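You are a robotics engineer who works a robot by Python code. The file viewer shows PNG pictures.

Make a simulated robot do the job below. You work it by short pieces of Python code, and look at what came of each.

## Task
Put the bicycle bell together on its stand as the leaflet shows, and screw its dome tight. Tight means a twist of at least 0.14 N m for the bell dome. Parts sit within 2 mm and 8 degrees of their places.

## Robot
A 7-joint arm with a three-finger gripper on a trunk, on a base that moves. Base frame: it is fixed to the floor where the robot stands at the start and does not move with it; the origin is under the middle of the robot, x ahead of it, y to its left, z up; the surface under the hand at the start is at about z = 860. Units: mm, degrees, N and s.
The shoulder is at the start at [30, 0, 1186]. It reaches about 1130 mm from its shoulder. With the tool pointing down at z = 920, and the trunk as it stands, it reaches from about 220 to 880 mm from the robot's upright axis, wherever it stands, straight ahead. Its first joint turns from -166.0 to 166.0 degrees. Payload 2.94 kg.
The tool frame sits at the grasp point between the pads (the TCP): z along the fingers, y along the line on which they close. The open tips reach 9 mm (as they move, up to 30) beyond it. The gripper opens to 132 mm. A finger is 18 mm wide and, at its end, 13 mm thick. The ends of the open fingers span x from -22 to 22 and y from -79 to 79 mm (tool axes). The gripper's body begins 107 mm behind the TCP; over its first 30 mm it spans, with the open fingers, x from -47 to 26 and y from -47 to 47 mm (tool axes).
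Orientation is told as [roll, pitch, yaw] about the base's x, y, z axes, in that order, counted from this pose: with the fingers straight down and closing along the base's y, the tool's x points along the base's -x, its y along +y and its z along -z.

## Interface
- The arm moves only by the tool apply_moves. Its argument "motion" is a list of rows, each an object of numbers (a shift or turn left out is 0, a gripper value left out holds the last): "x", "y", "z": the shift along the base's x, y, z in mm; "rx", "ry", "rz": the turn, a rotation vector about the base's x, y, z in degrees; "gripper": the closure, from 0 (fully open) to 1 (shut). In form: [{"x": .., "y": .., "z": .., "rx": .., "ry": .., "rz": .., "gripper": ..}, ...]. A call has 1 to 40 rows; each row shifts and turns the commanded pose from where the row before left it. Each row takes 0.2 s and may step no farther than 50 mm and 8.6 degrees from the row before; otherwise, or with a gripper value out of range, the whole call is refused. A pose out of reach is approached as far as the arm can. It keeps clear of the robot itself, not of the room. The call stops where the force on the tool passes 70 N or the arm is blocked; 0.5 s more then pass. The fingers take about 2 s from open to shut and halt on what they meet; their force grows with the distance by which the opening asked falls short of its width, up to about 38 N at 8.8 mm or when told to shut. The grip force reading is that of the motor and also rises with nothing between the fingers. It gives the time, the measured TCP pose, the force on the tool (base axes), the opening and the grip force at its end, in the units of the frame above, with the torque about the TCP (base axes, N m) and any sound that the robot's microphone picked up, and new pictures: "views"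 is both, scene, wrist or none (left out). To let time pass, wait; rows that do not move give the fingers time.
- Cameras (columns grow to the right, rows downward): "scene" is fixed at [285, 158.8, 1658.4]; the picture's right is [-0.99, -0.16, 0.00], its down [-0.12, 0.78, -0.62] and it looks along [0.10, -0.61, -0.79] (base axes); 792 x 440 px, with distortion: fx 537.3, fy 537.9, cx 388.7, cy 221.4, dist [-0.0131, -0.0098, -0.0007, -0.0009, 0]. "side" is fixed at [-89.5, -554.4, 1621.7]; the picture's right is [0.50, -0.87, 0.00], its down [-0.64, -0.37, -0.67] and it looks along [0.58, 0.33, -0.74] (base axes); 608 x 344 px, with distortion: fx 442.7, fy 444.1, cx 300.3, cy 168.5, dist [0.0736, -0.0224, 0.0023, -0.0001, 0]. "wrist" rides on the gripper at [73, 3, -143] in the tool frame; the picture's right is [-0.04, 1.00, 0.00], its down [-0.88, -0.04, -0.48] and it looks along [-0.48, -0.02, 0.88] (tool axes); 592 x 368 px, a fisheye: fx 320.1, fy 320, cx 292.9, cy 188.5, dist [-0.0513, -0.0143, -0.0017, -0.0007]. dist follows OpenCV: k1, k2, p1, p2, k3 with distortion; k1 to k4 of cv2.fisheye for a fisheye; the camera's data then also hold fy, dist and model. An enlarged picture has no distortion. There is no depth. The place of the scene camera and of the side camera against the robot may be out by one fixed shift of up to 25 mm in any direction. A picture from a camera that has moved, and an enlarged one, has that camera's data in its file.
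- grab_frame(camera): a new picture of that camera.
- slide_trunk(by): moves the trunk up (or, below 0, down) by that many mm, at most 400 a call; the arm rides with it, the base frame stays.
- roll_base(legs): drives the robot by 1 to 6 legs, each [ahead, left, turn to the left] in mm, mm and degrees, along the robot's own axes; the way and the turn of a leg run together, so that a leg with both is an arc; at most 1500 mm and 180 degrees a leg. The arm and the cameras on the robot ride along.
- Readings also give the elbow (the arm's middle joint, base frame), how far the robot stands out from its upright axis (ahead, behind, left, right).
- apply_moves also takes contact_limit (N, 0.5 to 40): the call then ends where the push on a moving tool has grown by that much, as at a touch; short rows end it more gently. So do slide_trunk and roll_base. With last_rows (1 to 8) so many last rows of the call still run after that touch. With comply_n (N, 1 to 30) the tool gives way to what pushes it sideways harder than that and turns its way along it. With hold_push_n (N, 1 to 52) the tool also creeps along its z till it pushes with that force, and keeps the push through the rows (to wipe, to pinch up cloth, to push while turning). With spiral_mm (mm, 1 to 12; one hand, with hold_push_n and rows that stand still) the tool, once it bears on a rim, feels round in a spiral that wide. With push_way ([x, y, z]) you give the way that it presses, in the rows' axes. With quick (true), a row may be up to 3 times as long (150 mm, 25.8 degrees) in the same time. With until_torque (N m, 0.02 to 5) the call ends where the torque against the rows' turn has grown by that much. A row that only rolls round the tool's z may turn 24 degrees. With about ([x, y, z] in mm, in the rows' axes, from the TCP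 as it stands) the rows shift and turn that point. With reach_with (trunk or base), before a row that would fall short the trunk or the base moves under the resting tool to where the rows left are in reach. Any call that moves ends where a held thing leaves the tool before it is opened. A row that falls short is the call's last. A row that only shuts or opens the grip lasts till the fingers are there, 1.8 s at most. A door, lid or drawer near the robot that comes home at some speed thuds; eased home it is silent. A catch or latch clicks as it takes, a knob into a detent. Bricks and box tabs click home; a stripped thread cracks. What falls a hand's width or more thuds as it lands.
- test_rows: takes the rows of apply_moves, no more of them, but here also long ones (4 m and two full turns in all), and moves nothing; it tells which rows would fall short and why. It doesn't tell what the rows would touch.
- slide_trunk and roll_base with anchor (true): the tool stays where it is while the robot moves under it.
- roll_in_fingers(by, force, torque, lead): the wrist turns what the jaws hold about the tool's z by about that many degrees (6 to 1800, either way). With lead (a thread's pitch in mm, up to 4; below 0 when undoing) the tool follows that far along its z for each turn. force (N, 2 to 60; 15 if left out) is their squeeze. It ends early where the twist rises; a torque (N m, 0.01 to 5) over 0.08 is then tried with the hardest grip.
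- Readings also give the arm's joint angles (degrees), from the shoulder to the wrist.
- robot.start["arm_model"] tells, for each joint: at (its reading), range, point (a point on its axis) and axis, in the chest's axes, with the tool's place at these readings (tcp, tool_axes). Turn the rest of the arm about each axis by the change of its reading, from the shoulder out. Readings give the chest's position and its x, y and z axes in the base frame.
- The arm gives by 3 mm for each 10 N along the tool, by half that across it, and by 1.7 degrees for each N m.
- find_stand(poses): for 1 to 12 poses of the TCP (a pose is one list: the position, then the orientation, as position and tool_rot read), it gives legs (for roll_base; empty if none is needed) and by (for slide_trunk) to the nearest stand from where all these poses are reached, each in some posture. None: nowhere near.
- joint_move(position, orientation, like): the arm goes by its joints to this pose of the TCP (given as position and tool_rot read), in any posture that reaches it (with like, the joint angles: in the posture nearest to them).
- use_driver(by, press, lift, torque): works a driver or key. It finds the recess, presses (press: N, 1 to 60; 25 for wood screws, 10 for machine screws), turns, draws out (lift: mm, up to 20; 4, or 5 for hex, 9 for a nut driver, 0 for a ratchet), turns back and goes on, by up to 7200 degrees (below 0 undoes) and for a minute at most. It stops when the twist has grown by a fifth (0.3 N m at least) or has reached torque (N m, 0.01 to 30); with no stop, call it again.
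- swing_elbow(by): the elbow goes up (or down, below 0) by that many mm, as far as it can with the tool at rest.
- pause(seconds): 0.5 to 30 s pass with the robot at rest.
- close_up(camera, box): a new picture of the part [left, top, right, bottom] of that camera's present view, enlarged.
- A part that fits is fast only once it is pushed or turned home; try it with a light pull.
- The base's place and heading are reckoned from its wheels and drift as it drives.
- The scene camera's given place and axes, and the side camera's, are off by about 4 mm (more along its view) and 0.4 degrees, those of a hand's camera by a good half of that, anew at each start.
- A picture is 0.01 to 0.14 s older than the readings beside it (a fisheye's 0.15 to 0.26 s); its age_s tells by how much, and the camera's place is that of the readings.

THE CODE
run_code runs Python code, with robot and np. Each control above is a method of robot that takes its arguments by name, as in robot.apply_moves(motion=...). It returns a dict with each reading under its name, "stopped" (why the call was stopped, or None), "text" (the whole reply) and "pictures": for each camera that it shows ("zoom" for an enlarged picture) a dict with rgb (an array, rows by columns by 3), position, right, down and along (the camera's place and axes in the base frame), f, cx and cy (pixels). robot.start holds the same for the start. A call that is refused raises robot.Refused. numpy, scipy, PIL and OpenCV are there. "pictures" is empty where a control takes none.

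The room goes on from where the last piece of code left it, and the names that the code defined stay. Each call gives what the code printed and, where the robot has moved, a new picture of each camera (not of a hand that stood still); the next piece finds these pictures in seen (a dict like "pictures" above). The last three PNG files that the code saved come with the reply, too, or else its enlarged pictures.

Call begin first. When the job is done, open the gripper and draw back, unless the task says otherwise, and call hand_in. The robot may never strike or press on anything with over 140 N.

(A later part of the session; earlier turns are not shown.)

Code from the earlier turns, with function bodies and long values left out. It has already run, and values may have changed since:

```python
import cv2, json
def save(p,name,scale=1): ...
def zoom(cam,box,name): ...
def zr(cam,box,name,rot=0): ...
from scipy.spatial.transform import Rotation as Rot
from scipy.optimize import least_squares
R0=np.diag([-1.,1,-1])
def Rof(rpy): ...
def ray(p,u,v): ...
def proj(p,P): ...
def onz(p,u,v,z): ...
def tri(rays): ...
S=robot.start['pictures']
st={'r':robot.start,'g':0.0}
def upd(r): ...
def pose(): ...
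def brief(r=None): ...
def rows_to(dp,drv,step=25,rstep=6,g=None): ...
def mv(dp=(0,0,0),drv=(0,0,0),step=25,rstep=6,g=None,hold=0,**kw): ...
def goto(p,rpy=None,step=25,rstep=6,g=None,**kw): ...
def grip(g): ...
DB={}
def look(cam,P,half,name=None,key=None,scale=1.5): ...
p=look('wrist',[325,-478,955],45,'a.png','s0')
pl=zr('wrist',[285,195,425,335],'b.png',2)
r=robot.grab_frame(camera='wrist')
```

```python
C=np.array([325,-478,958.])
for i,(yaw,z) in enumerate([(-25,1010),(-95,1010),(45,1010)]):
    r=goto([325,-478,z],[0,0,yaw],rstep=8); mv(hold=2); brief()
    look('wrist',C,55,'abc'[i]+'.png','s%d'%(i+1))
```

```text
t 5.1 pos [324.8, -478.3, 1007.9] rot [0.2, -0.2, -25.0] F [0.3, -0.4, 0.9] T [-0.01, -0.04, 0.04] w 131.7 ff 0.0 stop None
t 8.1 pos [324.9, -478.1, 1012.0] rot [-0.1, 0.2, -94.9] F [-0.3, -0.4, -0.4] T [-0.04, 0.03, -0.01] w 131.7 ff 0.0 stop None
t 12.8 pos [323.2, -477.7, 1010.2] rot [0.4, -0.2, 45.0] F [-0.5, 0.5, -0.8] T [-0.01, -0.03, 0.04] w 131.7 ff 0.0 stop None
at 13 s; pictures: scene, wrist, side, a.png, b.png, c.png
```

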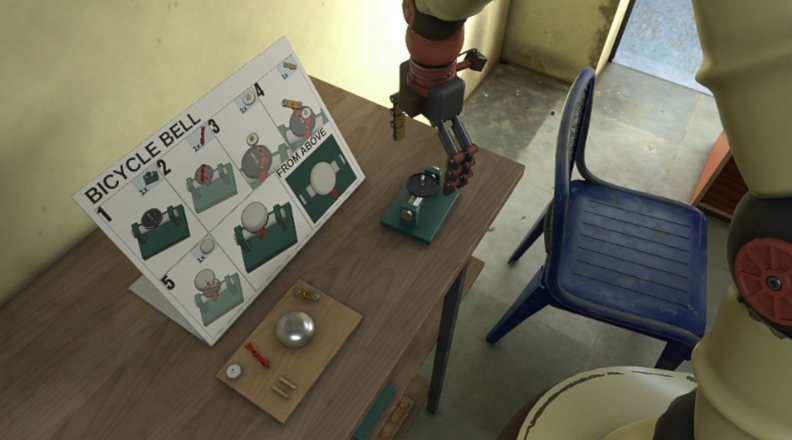

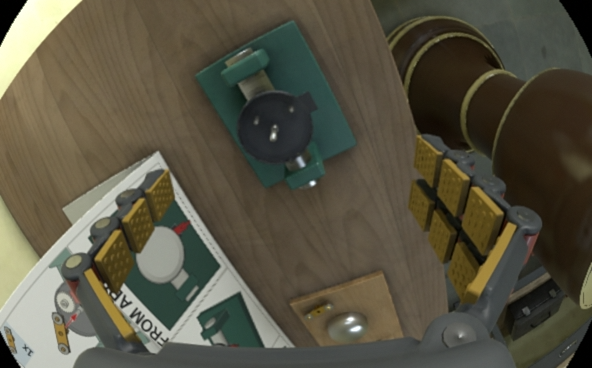

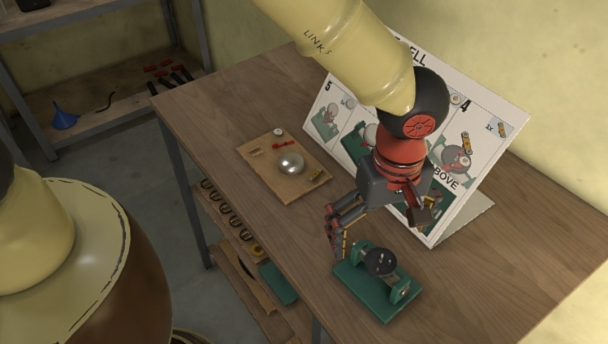

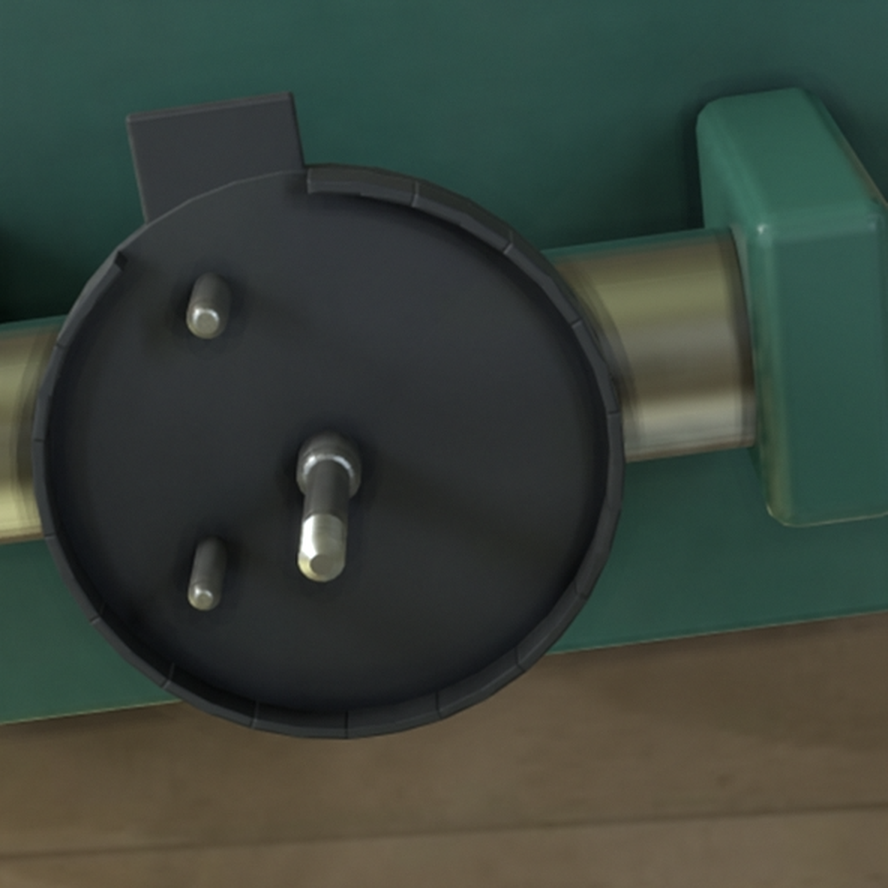

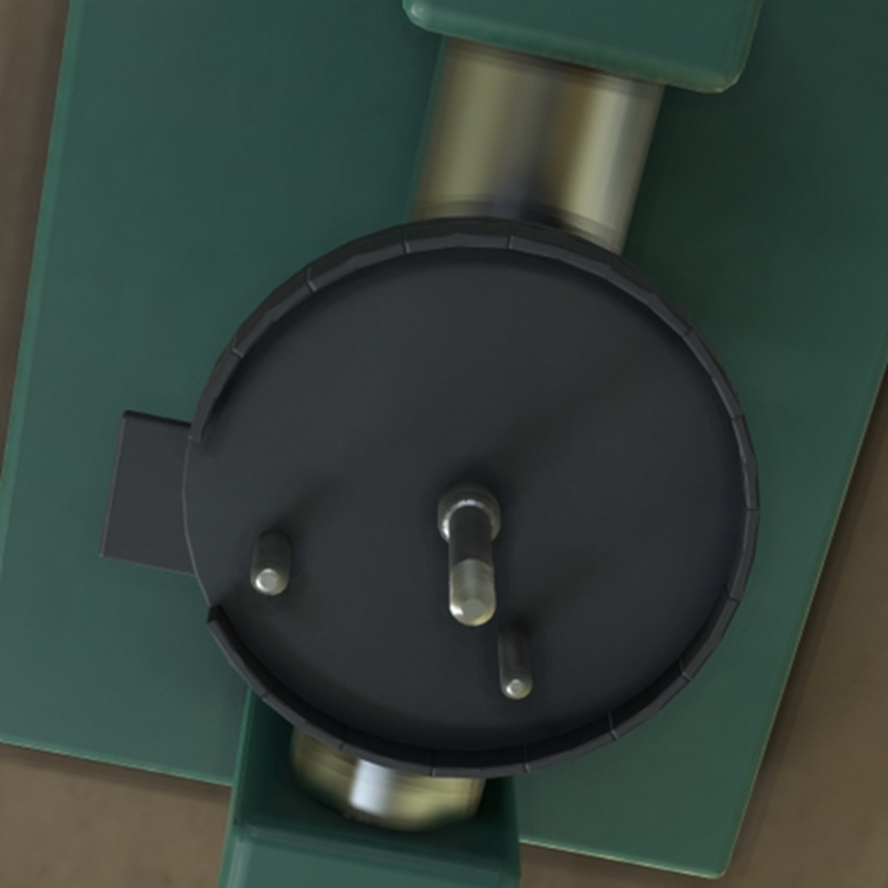

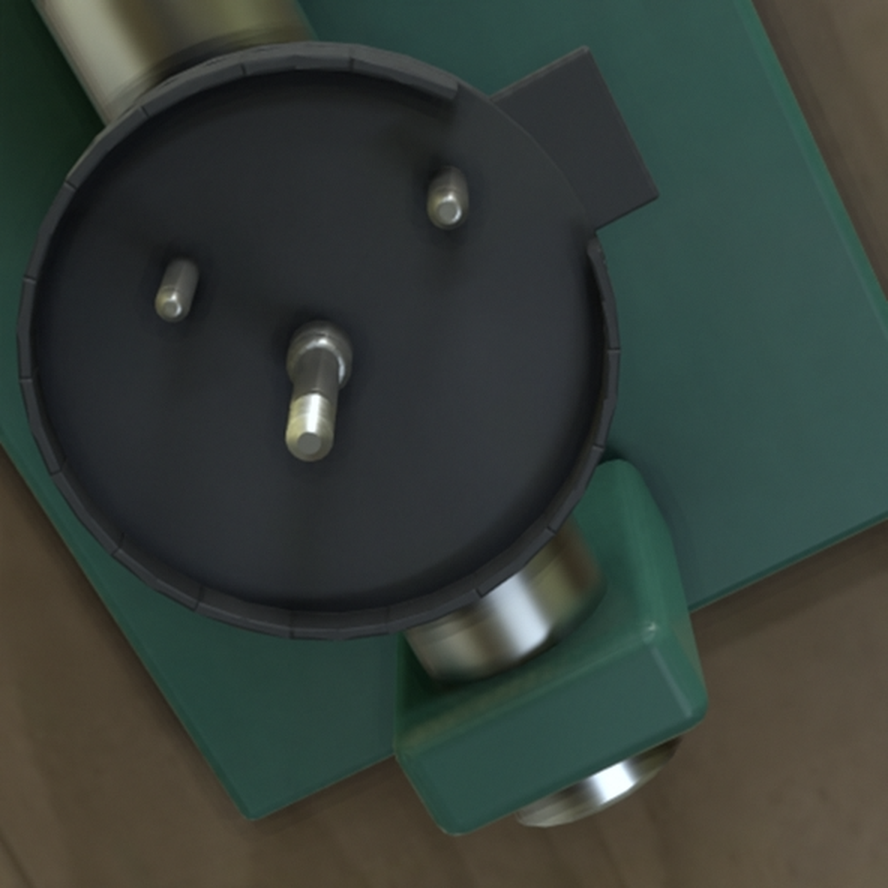

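```python
C=np.array([325,-472,950.])
r=goto([325,-472,1000],[0,0,100],rstep=8); mv(hold=2); brief(); look('wrist',C,58,'a.png','s4')
r=goto([325,-472,1040],[0,0,-25],rstep=8)
r=goto([325,-472,1000],[0,0,-160],rstep=8); mv(hold=2); brief(); look('wrist',C,58,'b.png','s5')
r=goto([280,-450,1000],[0,0,-25],rstep=8); mv(hold=2); brief(); look('wrist',C,58,'c.png','s6')
```

```text
t 15.3 pos [326.1, -472.6, 1000.8] rot [-0.3, -0.2, 99.7] F [-0.1, -0.4, 1.2] T [-0.06, 0.01, 0.01] w 131.7 ff 0.1 stop None
t 23.3 pos [325.2, -472.0, 999.1] rot [-0.4, -0.1, -159.6] F [0.0, 0.1, 0.1] T [-0.01, 0.02, -0.04] w 131.7 ff 0.1 stop None
t 27.8 pos [277.7, -449.3, 1001.9] rot [0.0, 0.3, -25.1] F [-0.1, -0.1, -0.2] T [0.01, 0.0, -0.02] w 131.7 ff 0.1 stop None
at 28 s; pictures: scene, wrist, side, a.png, b.png, c.png
```

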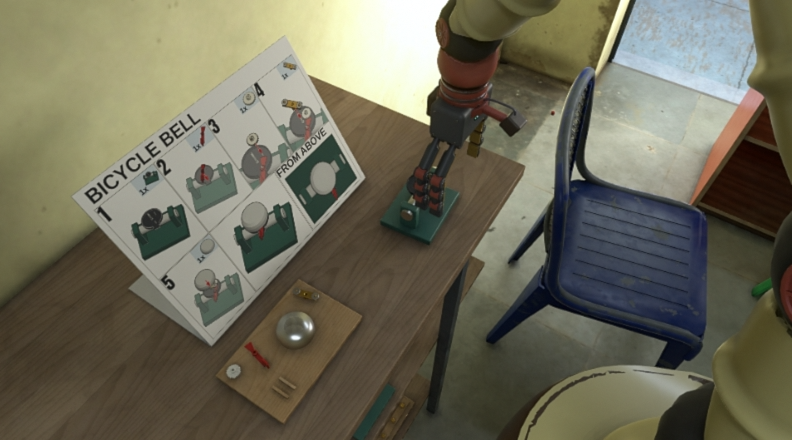

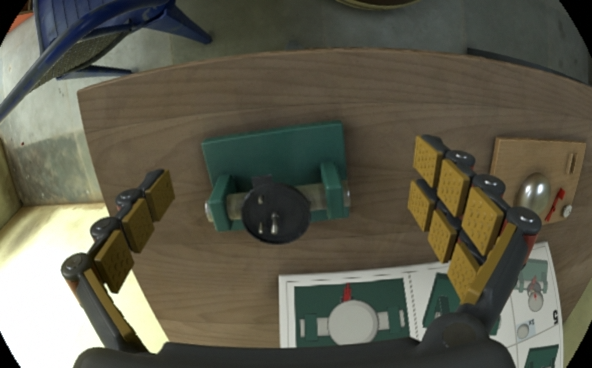

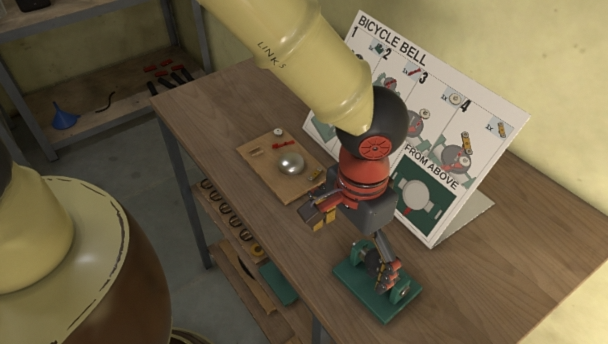

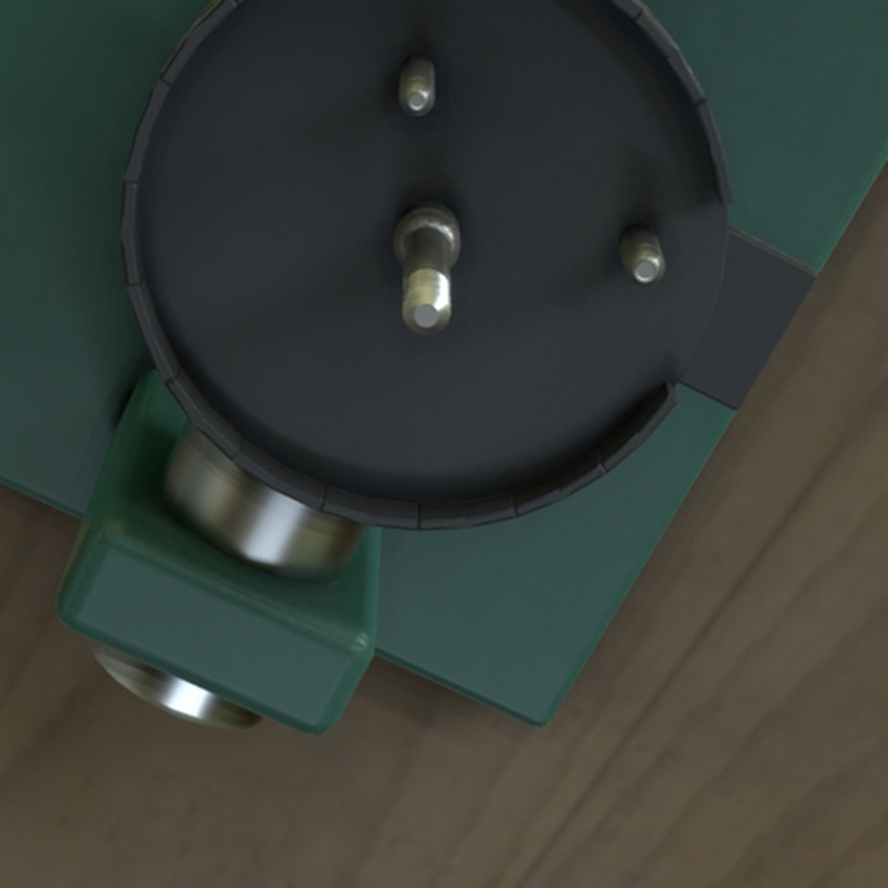

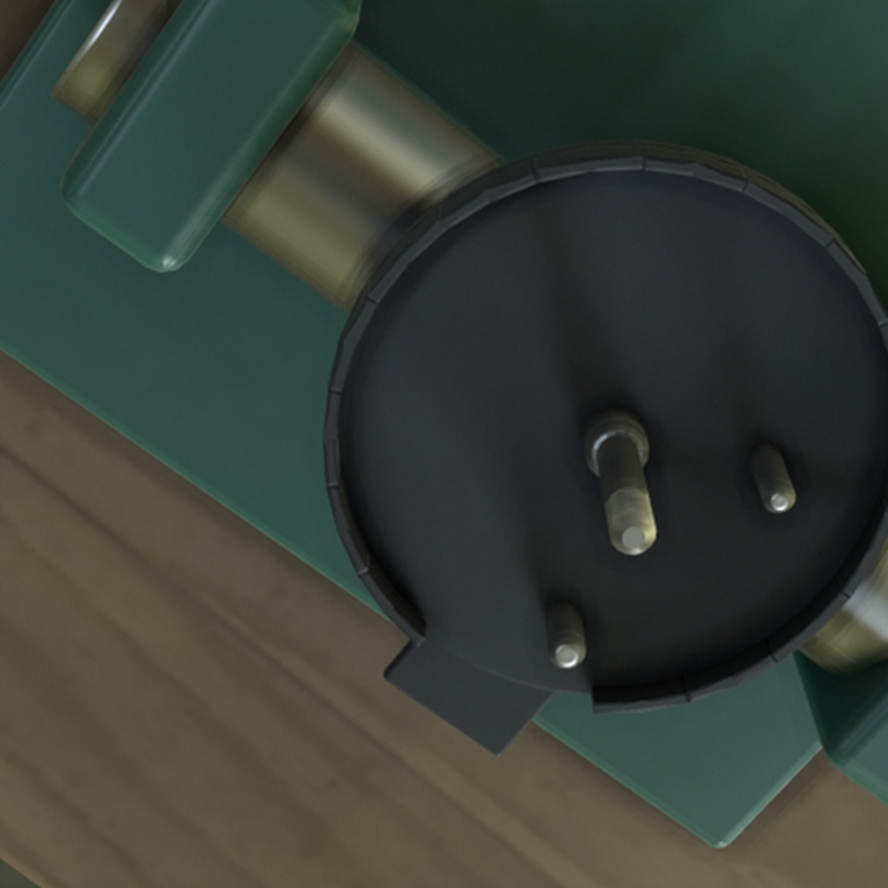

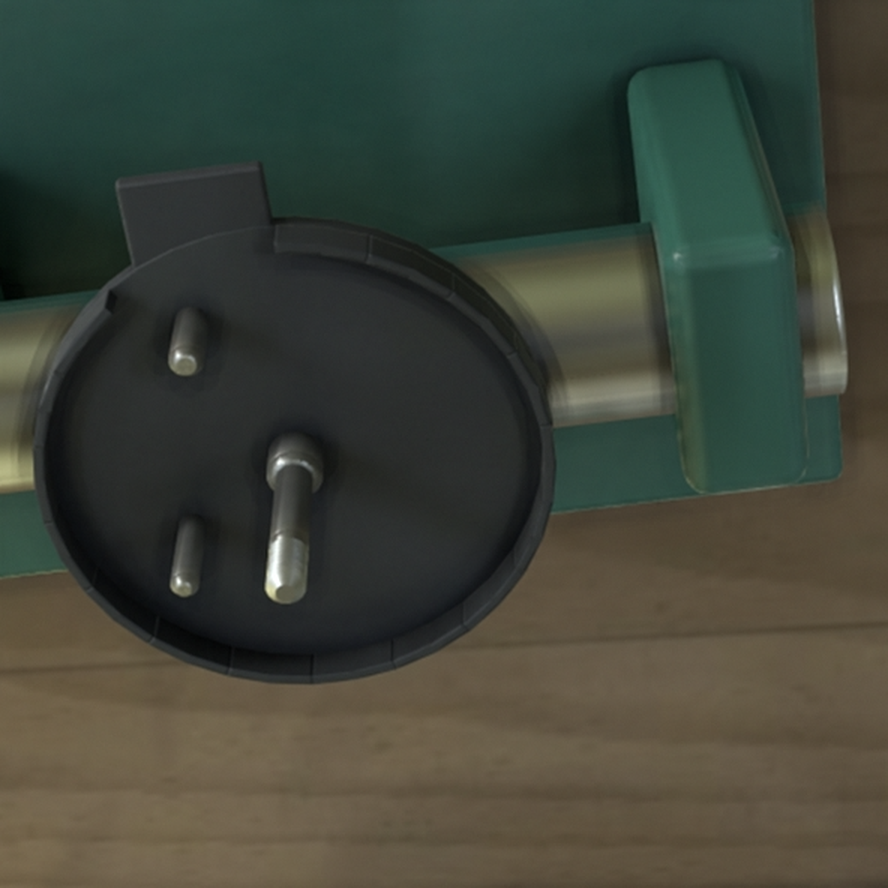

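```python
def px(u,v,s=1.5): return ((u+0.5)/s-0.5,(v+0.5)/s-0.5)
obs={'s0':dict(post=(343,571),lp=(237,353),gp=(234,619),A=(168,172),B=(318,149)),
's1':dict(post=(321,563),lp=(206,319),gp=(203,596),A=(128,117),B=(293,93)),
's2':dict(post=(472,606),lp=(268,578),gp=(516,685),A=(102,556),B=(125,412)),
's3':dict(post=(309,443),lp=(448,211),gp=(172,306),A=(587,47),B=(659,196)),
's4':dict(post=(426,315),lp=(645,269),gp=(416,100),A=(817,273),B=(736,408)),
's5':dict(post=(633,538),lp=(567,656),gp=(779,501),A=(498,755),B=(384,676)),
's6':dict(post=(286,592),lp=(183,365),gp=(183,589),A=(117,182),B=(260,164))}
for n in ['post','lp','gp','A','B']:
    print(n,tri([ray(DB[k],*px(*obs[k][n])) for k in obs]))
CAL=np.zeros(6)
def corr(p,c=None):
    if p.get('cam')!='wrist': return p
    c=CAL if c is None else c
    P,R=p['tcp']; q=dict(p)
    dR=R@Rot.from_rotvec(c[3:],degrees=True).as_matrix()@R.T
    q['position']=np.array(p['position'])+R@c[:3]
    for k in ['right','down','along']: q[k]=dR@np.array(p[k])
    return q
names=['post','lp','gp','A','B']
X0=np.concatenate([tri([ray(DB[k],*px(*obs[k][n])) for k in obs])[0] for n in names])
def res(x):
    out=[]
    for k in obs:
        q=corr(DB[k],x[:6])
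        for i,n in enumerate(names):
            out+=list((proj(q,x[6+3*i:9+3*i])[0]-np.array(px(*obs[k][n])))/2)
    out+=list(x[:3]/2.0)+list(x[3:6]/0.25)
    return np.array(out)
s=least_squares(res,np.concatenate([np.zeros(6),X0]))
print(s.x[:6]); print(s.x[6:].reshape(-1,3)); print((2*s.fun[:-6]).reshape(len(obs),-1))
```

```text
post (array([ 327.56, -489.28,  963.  ]), array([0.77, 1.36, 1.26, 2.12, 1.24, 1.4 , 1.46]))
lp (array([ 308.76, -490.92,  947.33]), array([0.81, 1.25, 1.2 , 2.22, 1.51, 1.39, 1.68]))
gp (array([ 330.1 , -503.2 ,  950.35]), array([0.94, 1.34, 1.25, 2.04, 1.37, 1.59, 1.58]))
A (array([ 292.3 , -489.98,  938.06]), array([0.73, 1.22, 1.2 , 2.06, 1.49, 1.41, 1.74]))
B (array([ 297.11, -476.47,  937.94]), array([0.61, 1.26, 1.18, 2.18, 1.42, 1.29, 1.72]))
[ 2.48  0.64  1.23 -0.04 -0.15 -0.4 ]
[[ 327.99 -489.15  957.33]
 [ 308.76 -490.93  941.48]
 [ 330.72 -503.36  944.46]
 [ 291.91 -490.08  932.17]
 [ 296.72 -476.24  932.  ]]
[[ -0.98   1.04  -0.1    3.11  -0.21   0.51  -1.32   1.39  -1.54   1.94]
 [  4.55   4.73   3.85   4.08   4.22   4.75   3.65   3.06   3.78   3.24]
 [  2.37  -1.54   1.53  -1.55   2.19  -1.18   0.44  -4.5    0.74  -3.15]
 [ -2.37 -10.81  -1.46 -10.71  -2.17  -9.34  -2.1   -9.45  -1.7  -10.24]
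 [ -2.43   3.78  -0.67   3.24  -1.84   2.86  -0.94   3.07  -1.2    3.23]
 [ -3.29   4.02  -3.03   3.45  -2.01   4.31  -2.64   3.27  -3.3    3.  ]
 [  0.89  -0.81   2.66  -0.42   2.27  -1.32   1.14   2.54   1.44   1.72]]
at 28 s; pictures: none, as the robot has not moved
```

```python
def BA(obs,fixcal=None,sp=0.4,sr=0.1,spx=0.8,known=None,verbose=True):
    names=sorted({n for k in obs for n in obs[k]}); keys=list(obs)
    X0=np.concatenate([tri([ray(corr(DB[k]),*px(*obs[k][n])) for k in obs if n in obs[k]])[0] for n in names])
    nv=len(keys)
    def res(x):
        out=[]; cal=x[:6] if fixcal is None else fixcal
        for j,k in enumerate(keys):
            e=x[6+6*j:12+6*j]
            # pose error about TCP
            q=corr(DB[k],cal); P,R=DB[k]['tcp']; dR=Rot.from_rotvec(e[3:],degrees=True).as_matrix()
            q=dict(q); q['position']=P+dR@(q['position']-P)+e[:3]
            for a in ['right','down','along']: q[a]=dR@q[a]
            ns=list(obs[k]); pts=np.array([x[6+6*nv+3*names.index(n):][:3] for n in ns])
            out+=list(((proj(q,pts)-np.array([px(*obs[k][n]) for n in ns]))/spx).ravel())
            out+=list(e[:3]/sp)+list(e[3:]/sr)
        out+=list(x[:3]/2.0)+list(x[3:6]/0.25)
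        return np.array(out)
    s=least_squares(res,np.concatenate([CAL,np.zeros(6*nv),X0]))
    cov=np.linalg.inv(s.jac.T@s.jac); sd=np.sqrt(np.diag(cov))
    pts={n:s.x[6+6*nv+3*i:][:3] for i,n in enumerate(names)}
    if verbose:
        print('cal',s.x[:6],sd[:6],'cost',s.cost,len(s.fun)-len(s.x))
        print(s.x[6:6+6*nv].reshape(-1,6))
        for i,n in enumerate(names): print(n,pts[n],sd[6+6*nv+3*i:][:3])
    return s.x[:6],pts,s.x[6:6+6*nv].reshape(-1,6)
cal,pts,E=BA(obs)
goto([325,-472,1060],[0,0,-25])
grip(0.85); mv(hold=2); brief()
P,R=pose()
look('wrist',P,70,'a.png'); look('side',P,35,'b.png'); look('scene',P,40,'c.png')
```

```text
cal [ 1.36  0.97  0.2  -0.06  0.29 -0.11] [0.76 0.52 2.   0.11 0.15 0.22] cost 30.313855776256066 55
[[ 0.45 -0.38 -0.06 -0.07 -0.06  0.05]
 [ 0.42  0.29  0.44  0.01 -0.01  0.03]
 [ 0.15  0.26  0.25  0.06 -0.03 -0.09]
 [-0.79 -0.94 -0.63 -0.06  0.03  0.02]
 [ 0.11  0.22  0.22  0.    0.01 -0.01]
 [-0.51  0.28  0.24 -0.01  0.03 -0.02]
 [ 0.17  0.27 -0.45  0.05  0.02  0.04]]
A [ 291.51 -490.07  930.81] [0.29 0.24 2.55]
B [ 296.43 -476.15  930.67] [0.25 0.2  2.55]
gp [ 330.47 -503.57  943.39] [0.23 0.27 2.51]
lp [ 308.47 -490.98  940.39] [0.22 0.22 2.51]
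post [ 327.8  -489.24  956.64] [0.19 0.21 2.44]
t 31.7 pos [326.0, -472.5, 1062.0] rot [0.2, -0.2, -25.1] F [0.0, -0.7, -0.4] T [-0.04, 0.0, 0.0] w 19.7 ff 0.0 stop None
at 32 s; pictures: scene, wrist, side, a.png, b.png, c.png
```

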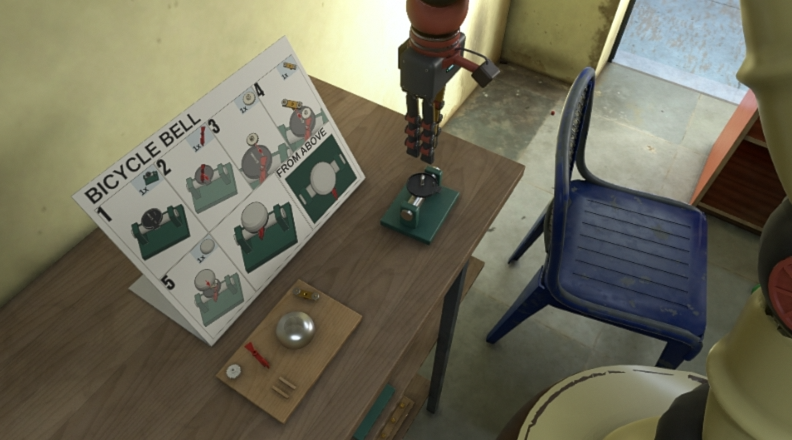

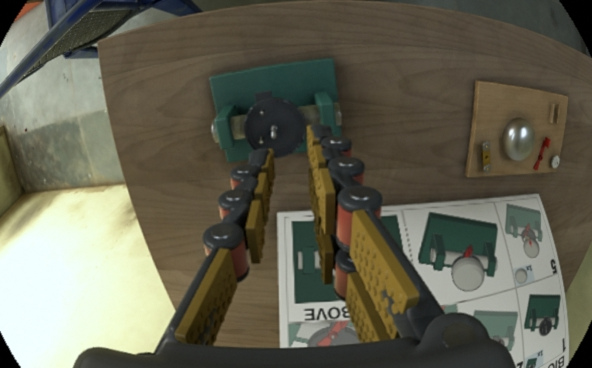

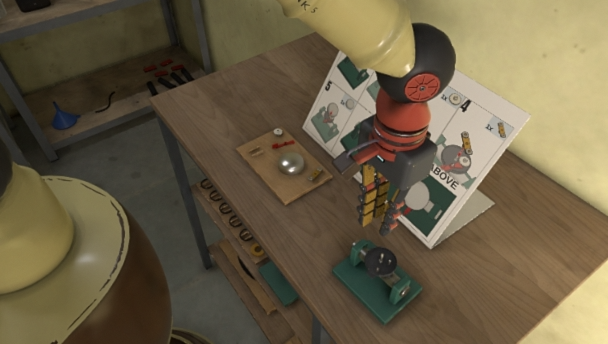

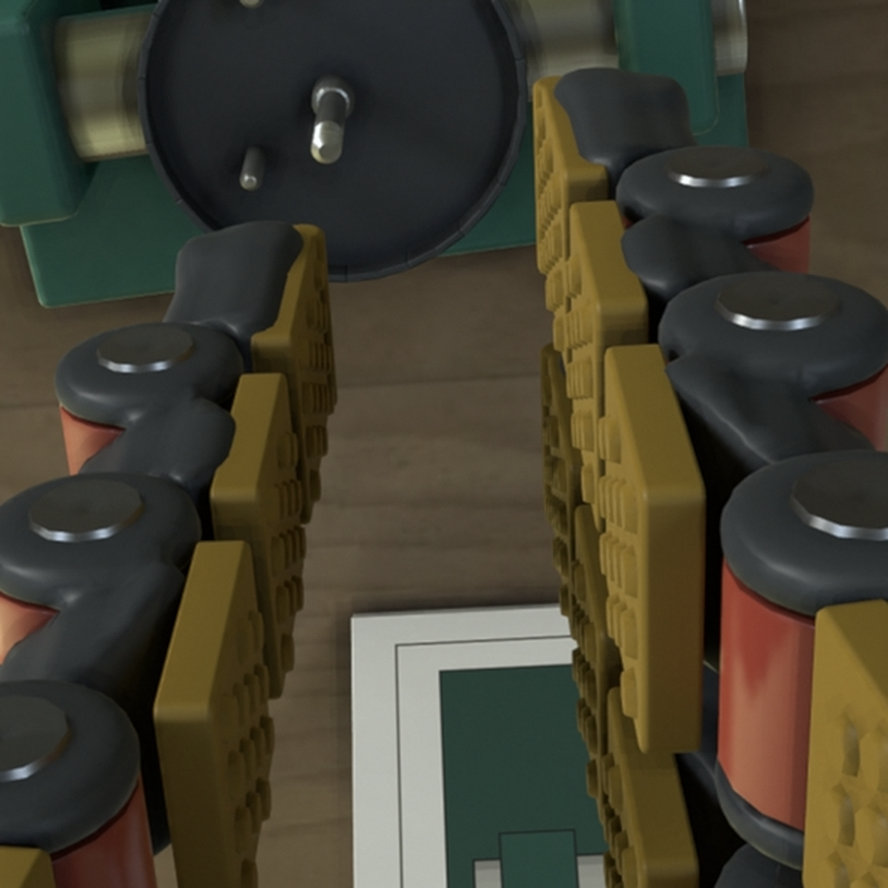

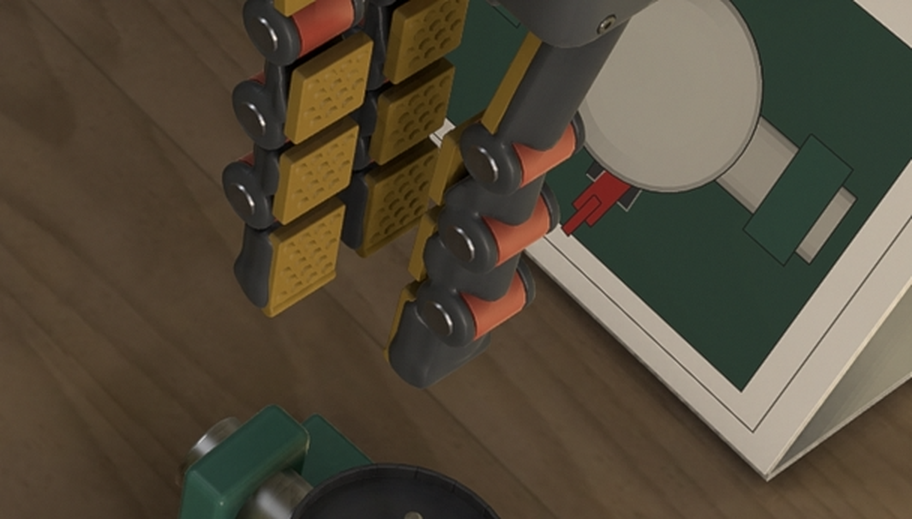

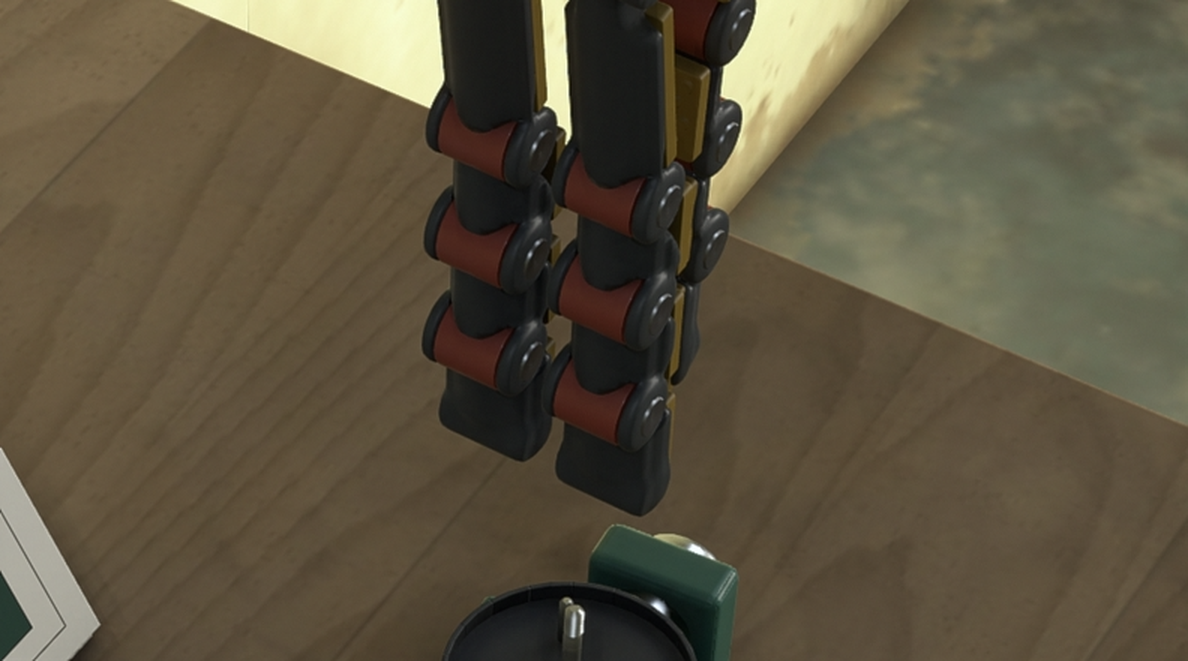

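```python
CAL=cal.copy(); PT=pts
def toolray(p,u,v):
    o,d=ray(corr(p),*px(u,v)); P,R=p['tcp']; return R.T@(o-P),R.T@d
def toolpt(p,u,v,axis,val):
    o,d=toolray(p,u,v); return o+d*(val-o[axis])/d[axis]
def T2W(t): 
    P,R=pose(); return P+R@np.array(t,float)
grip(0.96); mv(hold=2); brief(); look('wrist',T2W([8,0,28]),50,'a.png','f5')
grip(0.80); mv(hold=2); brief(); look('wrist',T2W([8,0,28]),50,'b.png','f26')
grip(0.57); mv(hold=2); brief(); look('wrist',T2W([8,0,28]),80,'c.png','f57')
```

```text
t 33.4 pos [325.9, -472.8, 1061.9] rot [0.2, -0.1, -25.1] F [0.1, -0.5, -0.9] T [0.02, 0.01, 0.02] w 5.4 ff 0.1 stop None
t 35.1 pos [324.7, -473.0, 1060.8] rot [0.2, 0.0, -25.1] F [-0.6, -0.5, 0.5] T [-0.02, 0.01, 0.0] w 26.3 ff 0.0 stop None
t 36.8 pos [325.4, -474.3, 1060.3] rot [0.3, 0.0, -25.1] F [0.2, 0.0, -0.2] T [0.03, -0.01, -0.04] w 56.5 ff 0.2 stop None
at 37 s; pictures: scene, wrist, side, a.png, b.png, c.png
```

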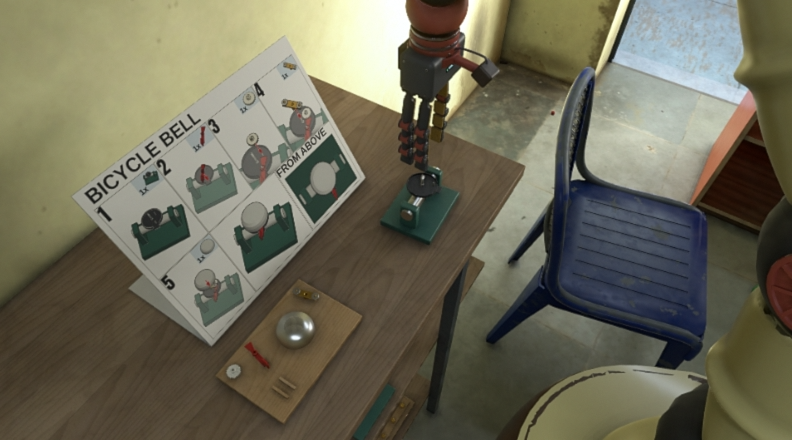

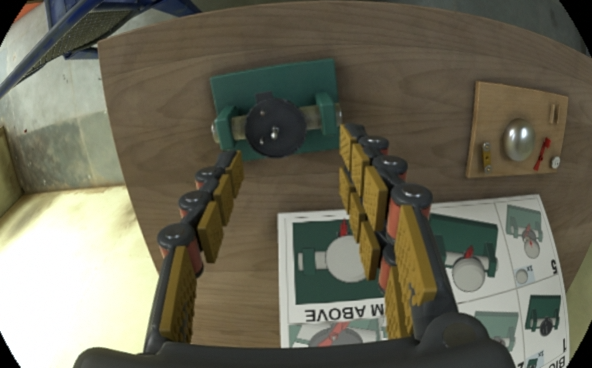

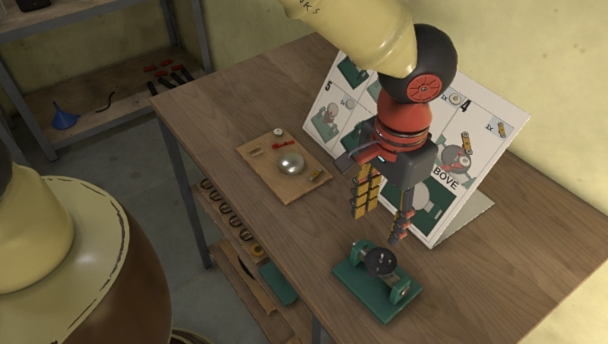

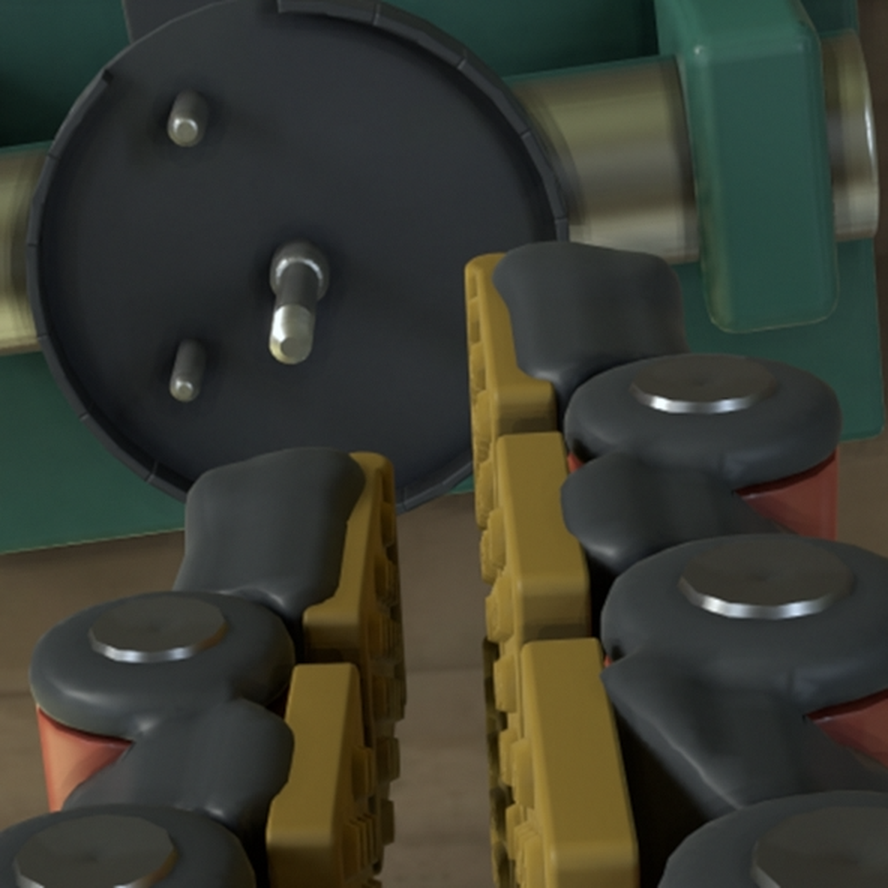

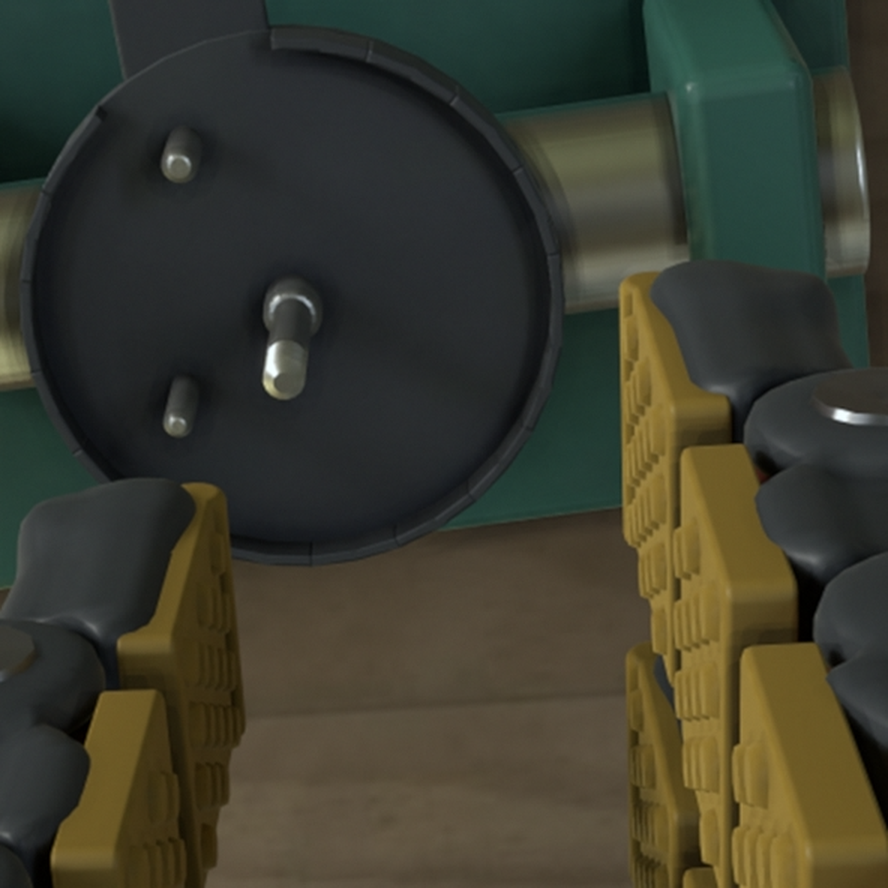

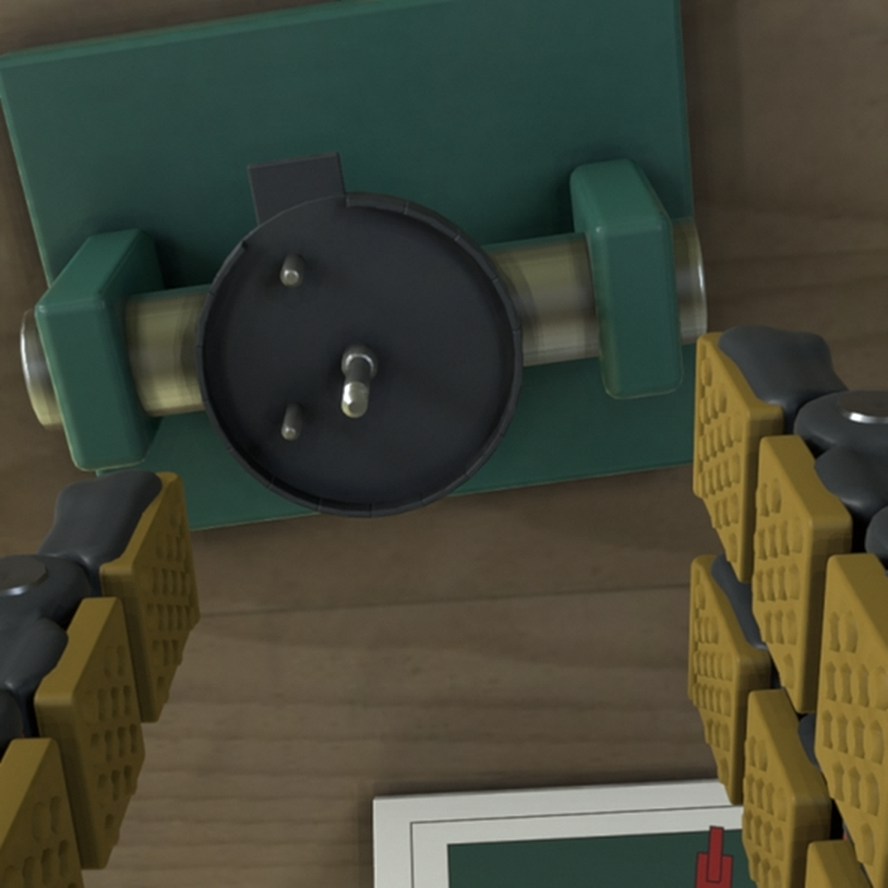

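```python
o2={'f5':dict(post=(287,345),lp=(185,127),gp=(184,390)),
'f26':dict(post=(284,381),lp=(178,164),gp=(177,425)),
'f57':dict(post=(354,404),lp=(290,275),gp=(289,431))}
for k in o2:
    print(k,DB[k]['tcp'][0],DB[k]['f'],DB[k]['cx'],DB[k]['cy'])
    for n in o2[k]:
        print('  ',n,onz(corr(DB[k]),*px(*o2[k][n]),PT[n][2])-PT[n], toolpt(DB[k],*o2[k][n],2,DB['f5']['tcp'][0][2]-PT[n][2]))
print('thumb',toolpt(DB['f5'],392,455,0,9),toolpt(DB['f26'],224,486,0,9),toolpt(DB['f57'],181,474,0,9))
print('thumb far',toolpt(DB['f5'],407,705,0,-9),toolpt(DB['f26'],246,735,0,-9),toolpt(DB['f57'],200,615,0,-9))
print('f1',toolpt(DB['f5'],466,258,0,22),toolpt(DB['f26'],620,278,0,22),toolpt(DB['f57'],697,336,0,22))
print('f1 far',toolpt(DB['f26'],623,530,0,4),toolpt(DB['f57'],694,478,0,4))
print('f2',toolpt(DB['f26'],627,648,0,-4),toolpt(DB['f57'],692,558,0,-4),toolpt(DB['f57'],689,682,0,-22))
```

```text
f5 [ 325.9 -472.8 1061.9] 1820.2 301.5 525.1
   post [-0.66  0.32  0.  ] [ -7.79 -14.44 105.26]
   lp [-0.51  0.61  0.  ] [  8.98 -23.96 121.51]
   gp [-0.31  0.48  0.  ] [-16.52 -26.05 118.51]
f26 [ 324.7 -473.  1060.8] 1815.2 295.0 548.0
   post [-0.35 -0.87  0.  ] [-10.14 -14.77 105.26]
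   lp [-0.42 -0.92  0.  ] [  6.76 -24.73 121.51]
   gp [-0.24 -1.04  0.  ] [-18.84 -26.83 118.51]
f57 [ 325.4 -474.3 1060.3] 1089.7 299.2 446.0
   post [-1.04 -0.3   0.  ] [ -8.26 -13.89 105.26]
   lp [-0.81 -0.54  0.  ] [  8.32 -23.94 121.51]
   gp [-0.95 -0.53  0.  ] [-16.99 -26.07 118.51]
thumb [ 9.   -2.32 32.09] [  9.   -13.74  28.49] [  9.   -28.44  32.31]
thumb far [-9.   -2.18 30.51] [ -9.   -13.56  27.29] [ -9.   -28.4   32.81]
f1 [22.    3.18 33.36] [22.   12.89 28.92] [22.   29.58 34.12]
f1 far [ 4.   12.97 30.21] [ 4.   30.23 37.64]
f2 [-4.   13.06 28.4 ] [-4.   29.59 32.79] [-22.    30.1   35.67]
at 37 s; pictures: none, as the robot has not moved
```

```python
for k in DB:
    p=DB[k]
    if p.get('cam')=='wrist':
        P,R=p['tcp']; print(k,R.T@(p['position']-P),np.round(R.T@p['along'],4).tolist(),np.round(R.T@p['right'],4).tolist())
for i in range(3):
    r=upd(robot.pause(seconds=0.5)); brief(); f=robot.grab_frame(camera='wrist')['pictures']['wrist']; P,R=pose(); print(R.T@(f['position']-P), r['chest position'], r['joint angles'])
for i in range(4):
    r=mv(); brief(); f=robot.grab_frame(camera='wrist')['pictures']['wrist']; P,R=pose(); print(R.T@(f['position']-P), r['chest position'], r['joint angles'])
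```

```text
s0 [  73.08    4.14 -142.84] [-0.4734, -0.0201, 0.8806] [-0.0444, 0.9991, -0.001]
s1 [  73.13    2.69 -142.85] [-0.4747, -0.0206, 0.8799] [-0.0422, 0.9991, 0.0006]
s2 [  73.2     2.55 -142.35] [-0.4751, -0.0219, 0.8796] [-0.0436, 0.9991, 0.0014]
s3 [  71.13    3.34 -144.23] [-0.4762, -0.0232, 0.879] [-0.0436, 0.999, 0.0028]
s4 [  71.76    2.68 -141.57] [-0.4754, -0.0198, 0.8796] [-0.043, 0.999, -0.0009]
s5 [  72.61    2.2  -142.95] [-0.473, -0.0201, 0.8808] [-0.0435, 0.9991, -0.0005]
s6 [  72.4     2.55 -143.62] [-0.4752, -0.0211, 0.8796] [-0.0449, 0.999, -0.0003]
f5 [  74.12    3.42 -140.72] [-0.4748, -0.0208, 0.8799] [-0.0438, 0.999, 0.0001]
f26 [  73.32    2.15 -142.69] [-0.4774, -0.0189, 0.8785] [-0.0434, 0.999, -0.0021]
f57 [  73.69    3.88 -141.18] [-0.4743, -0.0226, 0.8801] [-0.0437, 0.9991, 0.002]
t 37.3 pos [325.4, -474.3, 1060.3] rot [0.3, 0.0, -25.1] F [-0.2, 0.8, 0.0] T [0.01, 0.0, 0.01] w 56.5 ff 0.1 stop None
[  73.69    3.88 -141.18] [2.5, -3.3, 1189.9] [58.3, 12.6, 23.0, 94.9, 0.3, 49.6, -33.4]
t 37.8 pos [325.4, -474.3, 1060.3] rot [0.3, 0.0, -25.1] F [-0.4, 0.7, 1.0] T [0.0, -0.05, 0.02] w 56.5 ff 0.0 stop None
[  73.69    3.88 -141.18] [2.5, -3.3, 1189.9] [58.3, 12.6, 23.0, 94.9, 0.3, 49.6, -33.4]
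t 38.3 pos [325.4, -474.3, 1060.3] rot [0.3, 0.0, -25.1] F [0.3, 0.2, 1.1] T [-0.01, 0.0, -0.01] w 56.5 ff 0.0 stop None
[  73.69    3.88 -141.18] [2.5, -3.3, 1189.9] [58.3, 12.6, 23.0, 94.9, 0.3, 49.6, -33.4]
t 38.6 pos [325.4, -474.3, 1060.3] rot [0.3, 0.0, -25.1] F [-0.5, -0.1, 0.0] T [0.01, -0.03, 0.0] w 56.5 ff 0.0 stop None
[  73.69    3.88 -141.18] [2.5, -3.3, 1189.9] [58.3, 12.6, 23.0, 94.9, 0.3, 49.6, -33.4]
t 38.9 pos [325.4, -474.3, 1060.3] rot [0.3, 0.0, -25.1] F [-0.2, 0.4, 0.6] T [0.0, 0.01, 0.01] w 56.5 ff 0.1 stop None
[  73.69    3.88 -141.18] [2.5, -3.3, 1189.9] [58.3, 12.6, 23.0, 94.9, 0.3, 49.6, -33.4]
t 39.2 pos [325.4, -474.3, 1060.3] rot [0.3, 0.0, -25.1] F [-0.3, -0.4, 0.7] T [0.01, 0.02, -0.03] w 56.5 ff 0.1 stop None
[  73.69    3.88 -141.18] [2.5, -3.3, 1189.9] [58.3, 12.6, 23.0, 94.9, 0.3, 49.6, -33.4]
t 39.5 pos [325.4, -474.3, 1060.3] rot [0.3, 0.0, -25.1] F [0.0, 0.6, 0.9] T [0.0, -0.02, 0.0] w 56.5 ff 0.0 stop None
[  73.69    3.88 -141.18] [2.5, -3.3, 1189.9] [58.3, 12.6, 23.0, 94.9, 0.3, 49.6, -33.4]
at 40 s; pictures: scene, wrist, side
```

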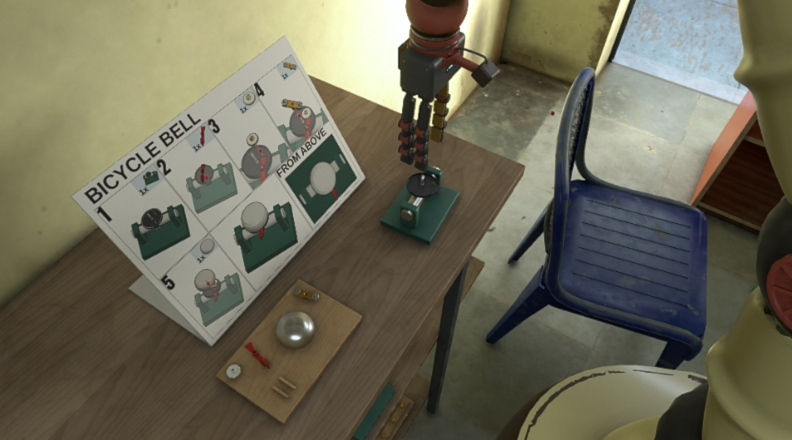

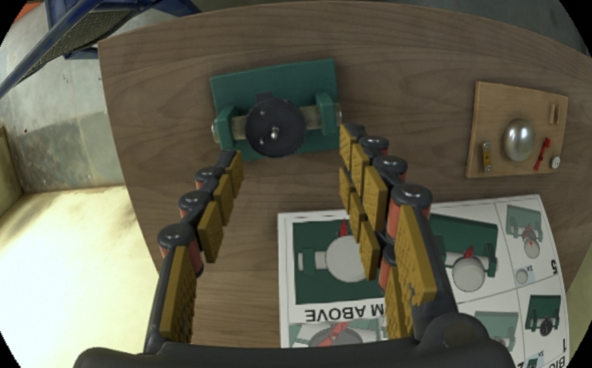

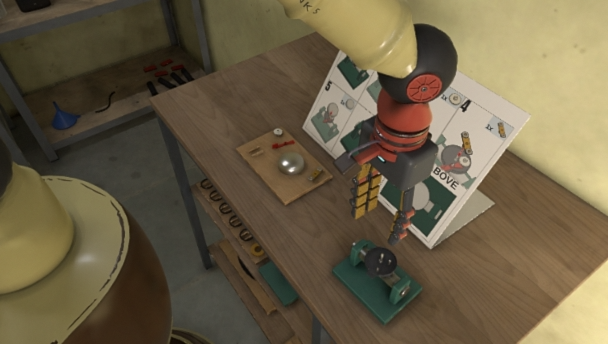

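```python
ks=[k for k in DB if DB[k].get('cam')=='wrist']
Mp=np.array([73,3,-142.8])
Ma=np.mean([DB[k]['tcp'][1].T@DB[k]['along'] for k in ks],0); Mr=np.mean([DB[k]['tcp'][1].T@DB[k]['right'] for k in ks],0)
Ma/=np.linalg.norm(Ma); Mr-=Ma*(Ma@Mr); Mr/=np.linalg.norm(Mr); Md=np.cross(Ma,Mr)
MR=np.stack([Mr,Md,Ma],1); print(MR.round(4))
def toolcam(p,c=None):
    c=CAL if c is None else c
    M=Rot.from_rotvec(c[3:],degrees=True).as_matrix()@MR
    q=dict(p); q['position']=Mp+c[:3]; q['right'],q['down'],q['along']=M.T; return q
def toolray(p,u,v): return ray(toolcam(p),*px(u,v))
print('thumb',toolpt(DB['f5'],392,455,0,9),toolpt(DB['f26'],224,486,0,9),toolpt(DB['f57'],181,474,0,9))
print('thumb far',toolpt(DB['f5'],407,705,0,-9),toolpt(DB['f26'],246,735,0,-9),toolpt(DB['f57'],200,615,0,-9))
print('f1',toolpt(DB['f5'],466,258,0,22),toolpt(DB['f26'],620,278,0,22),toolpt(DB['f57'],697,336,0,22))
print('f1 far',toolpt(DB['f26'],623,530,0,4),toolpt(DB['f57'],694,478,0,4))
print('f2',toolpt(DB['f26'],627,648,0,-4),toolpt(DB['f57'],692,558,0,-4),toolpt(DB['f57'],689,682,0,-22))
def camtcp(p):
    Rw=np.stack([p['right'],p['down'],p['along']],1)@MR.T
    U,_,Vt=np.linalg.svd(Rw); Rw=U@Vt
    return np.array(p['position'])-Rw@Mp,Rw
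def rpy(R): return Rot.from_matrix(R@R0).as_euler('xyz',degrees=True)
for k in ks: print(k,DB[k]['tcp'][0],rpy(DB[k]['tcp'][1]),camtcp(DB[k])[0],rpy(camtcp(DB[k])[1]))
```

```text
[[-0.04 -0.88 -0.47]
 [ 1.   -0.04 -0.02]
 [ 0.   -0.48  0.88]]
thumb [ 9.   -2.65 26.99] [  9.   -13.31  28.93] [  9.   -28.58  28.56]
thumb far [-9.   -2.53 26.07] [ -9.   -13.12  27.69] [ -9.   -28.62  29.51]
f1 [22.    2.76 27.51] [22.   13.39 29.48] [22.   28.65 29.75]
f1 far [ 4.   13.46 30.7 ] [ 4.   29.4  33.88]
f2 [-4.   13.54 28.86] [-4.   28.79 29.29] [-22.    29.35  32.46]
s0 [ 325.  -477.1 1082.2] [ -0.2  -0.1 -25. ] [ 325.24 -475.8  1082.11] [ -0.12  -0.   -25.05]
s1 [ 324.8 -478.3 1007.9] [  0.2  -0.2 -25. ] [ 324.54 -478.47 1007.92] [  0.18  -0.18 -24.92]
s2 [ 324.9 -478.1 1012. ] [ -0.1   0.2 -94.9] [ 324.3  -477.87 1011.57] [ -0.17   0.19 -94.9 ]
s3 [ 323.2 -477.7 1010.2] [ 0.4 -0.2 45. ] [ 324.7  -476.27 1011.75] [ 0.25 -0.28 45.  ]
s4 [ 326.1 -472.6 1000.8] [-0.3 -0.2 99.7] [ 326.01 -471.29  999.6 ] [-0.24 -0.22 99.73]
s5 [ 325.2 -472.   999.1] [  -0.4   -0.1 -159.6] [ 324.89 -471.4   999.09] [  -0.35    0.03 -159.59]
s6 [ 277.7 -449.3 1001.9] [  0.    0.3 -25.1] [ 278.08 -450.   1002.74] [  0.03   0.28 -25.17]
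f5 [ 325.9 -472.8 1061.9] [  0.2  -0.1 -25.1] [ 325.05 -471.91 1059.8 ] [  0.21  -0.09 -25.11]
f26 [ 324.7 -473.  1060.8] [  0.2   0.  -25.1] [ 324.54 -473.51 1060.89] [  0.33  -0.16 -25.09]
f57 [ 325.4 -474.3 1060.3] [  0.3   0.  -25.1] [ 324.95 -473.41 1058.64] [  0.19   0.04 -25.1 ]
at 40 s; pictures: none, as the robot has not moved
```

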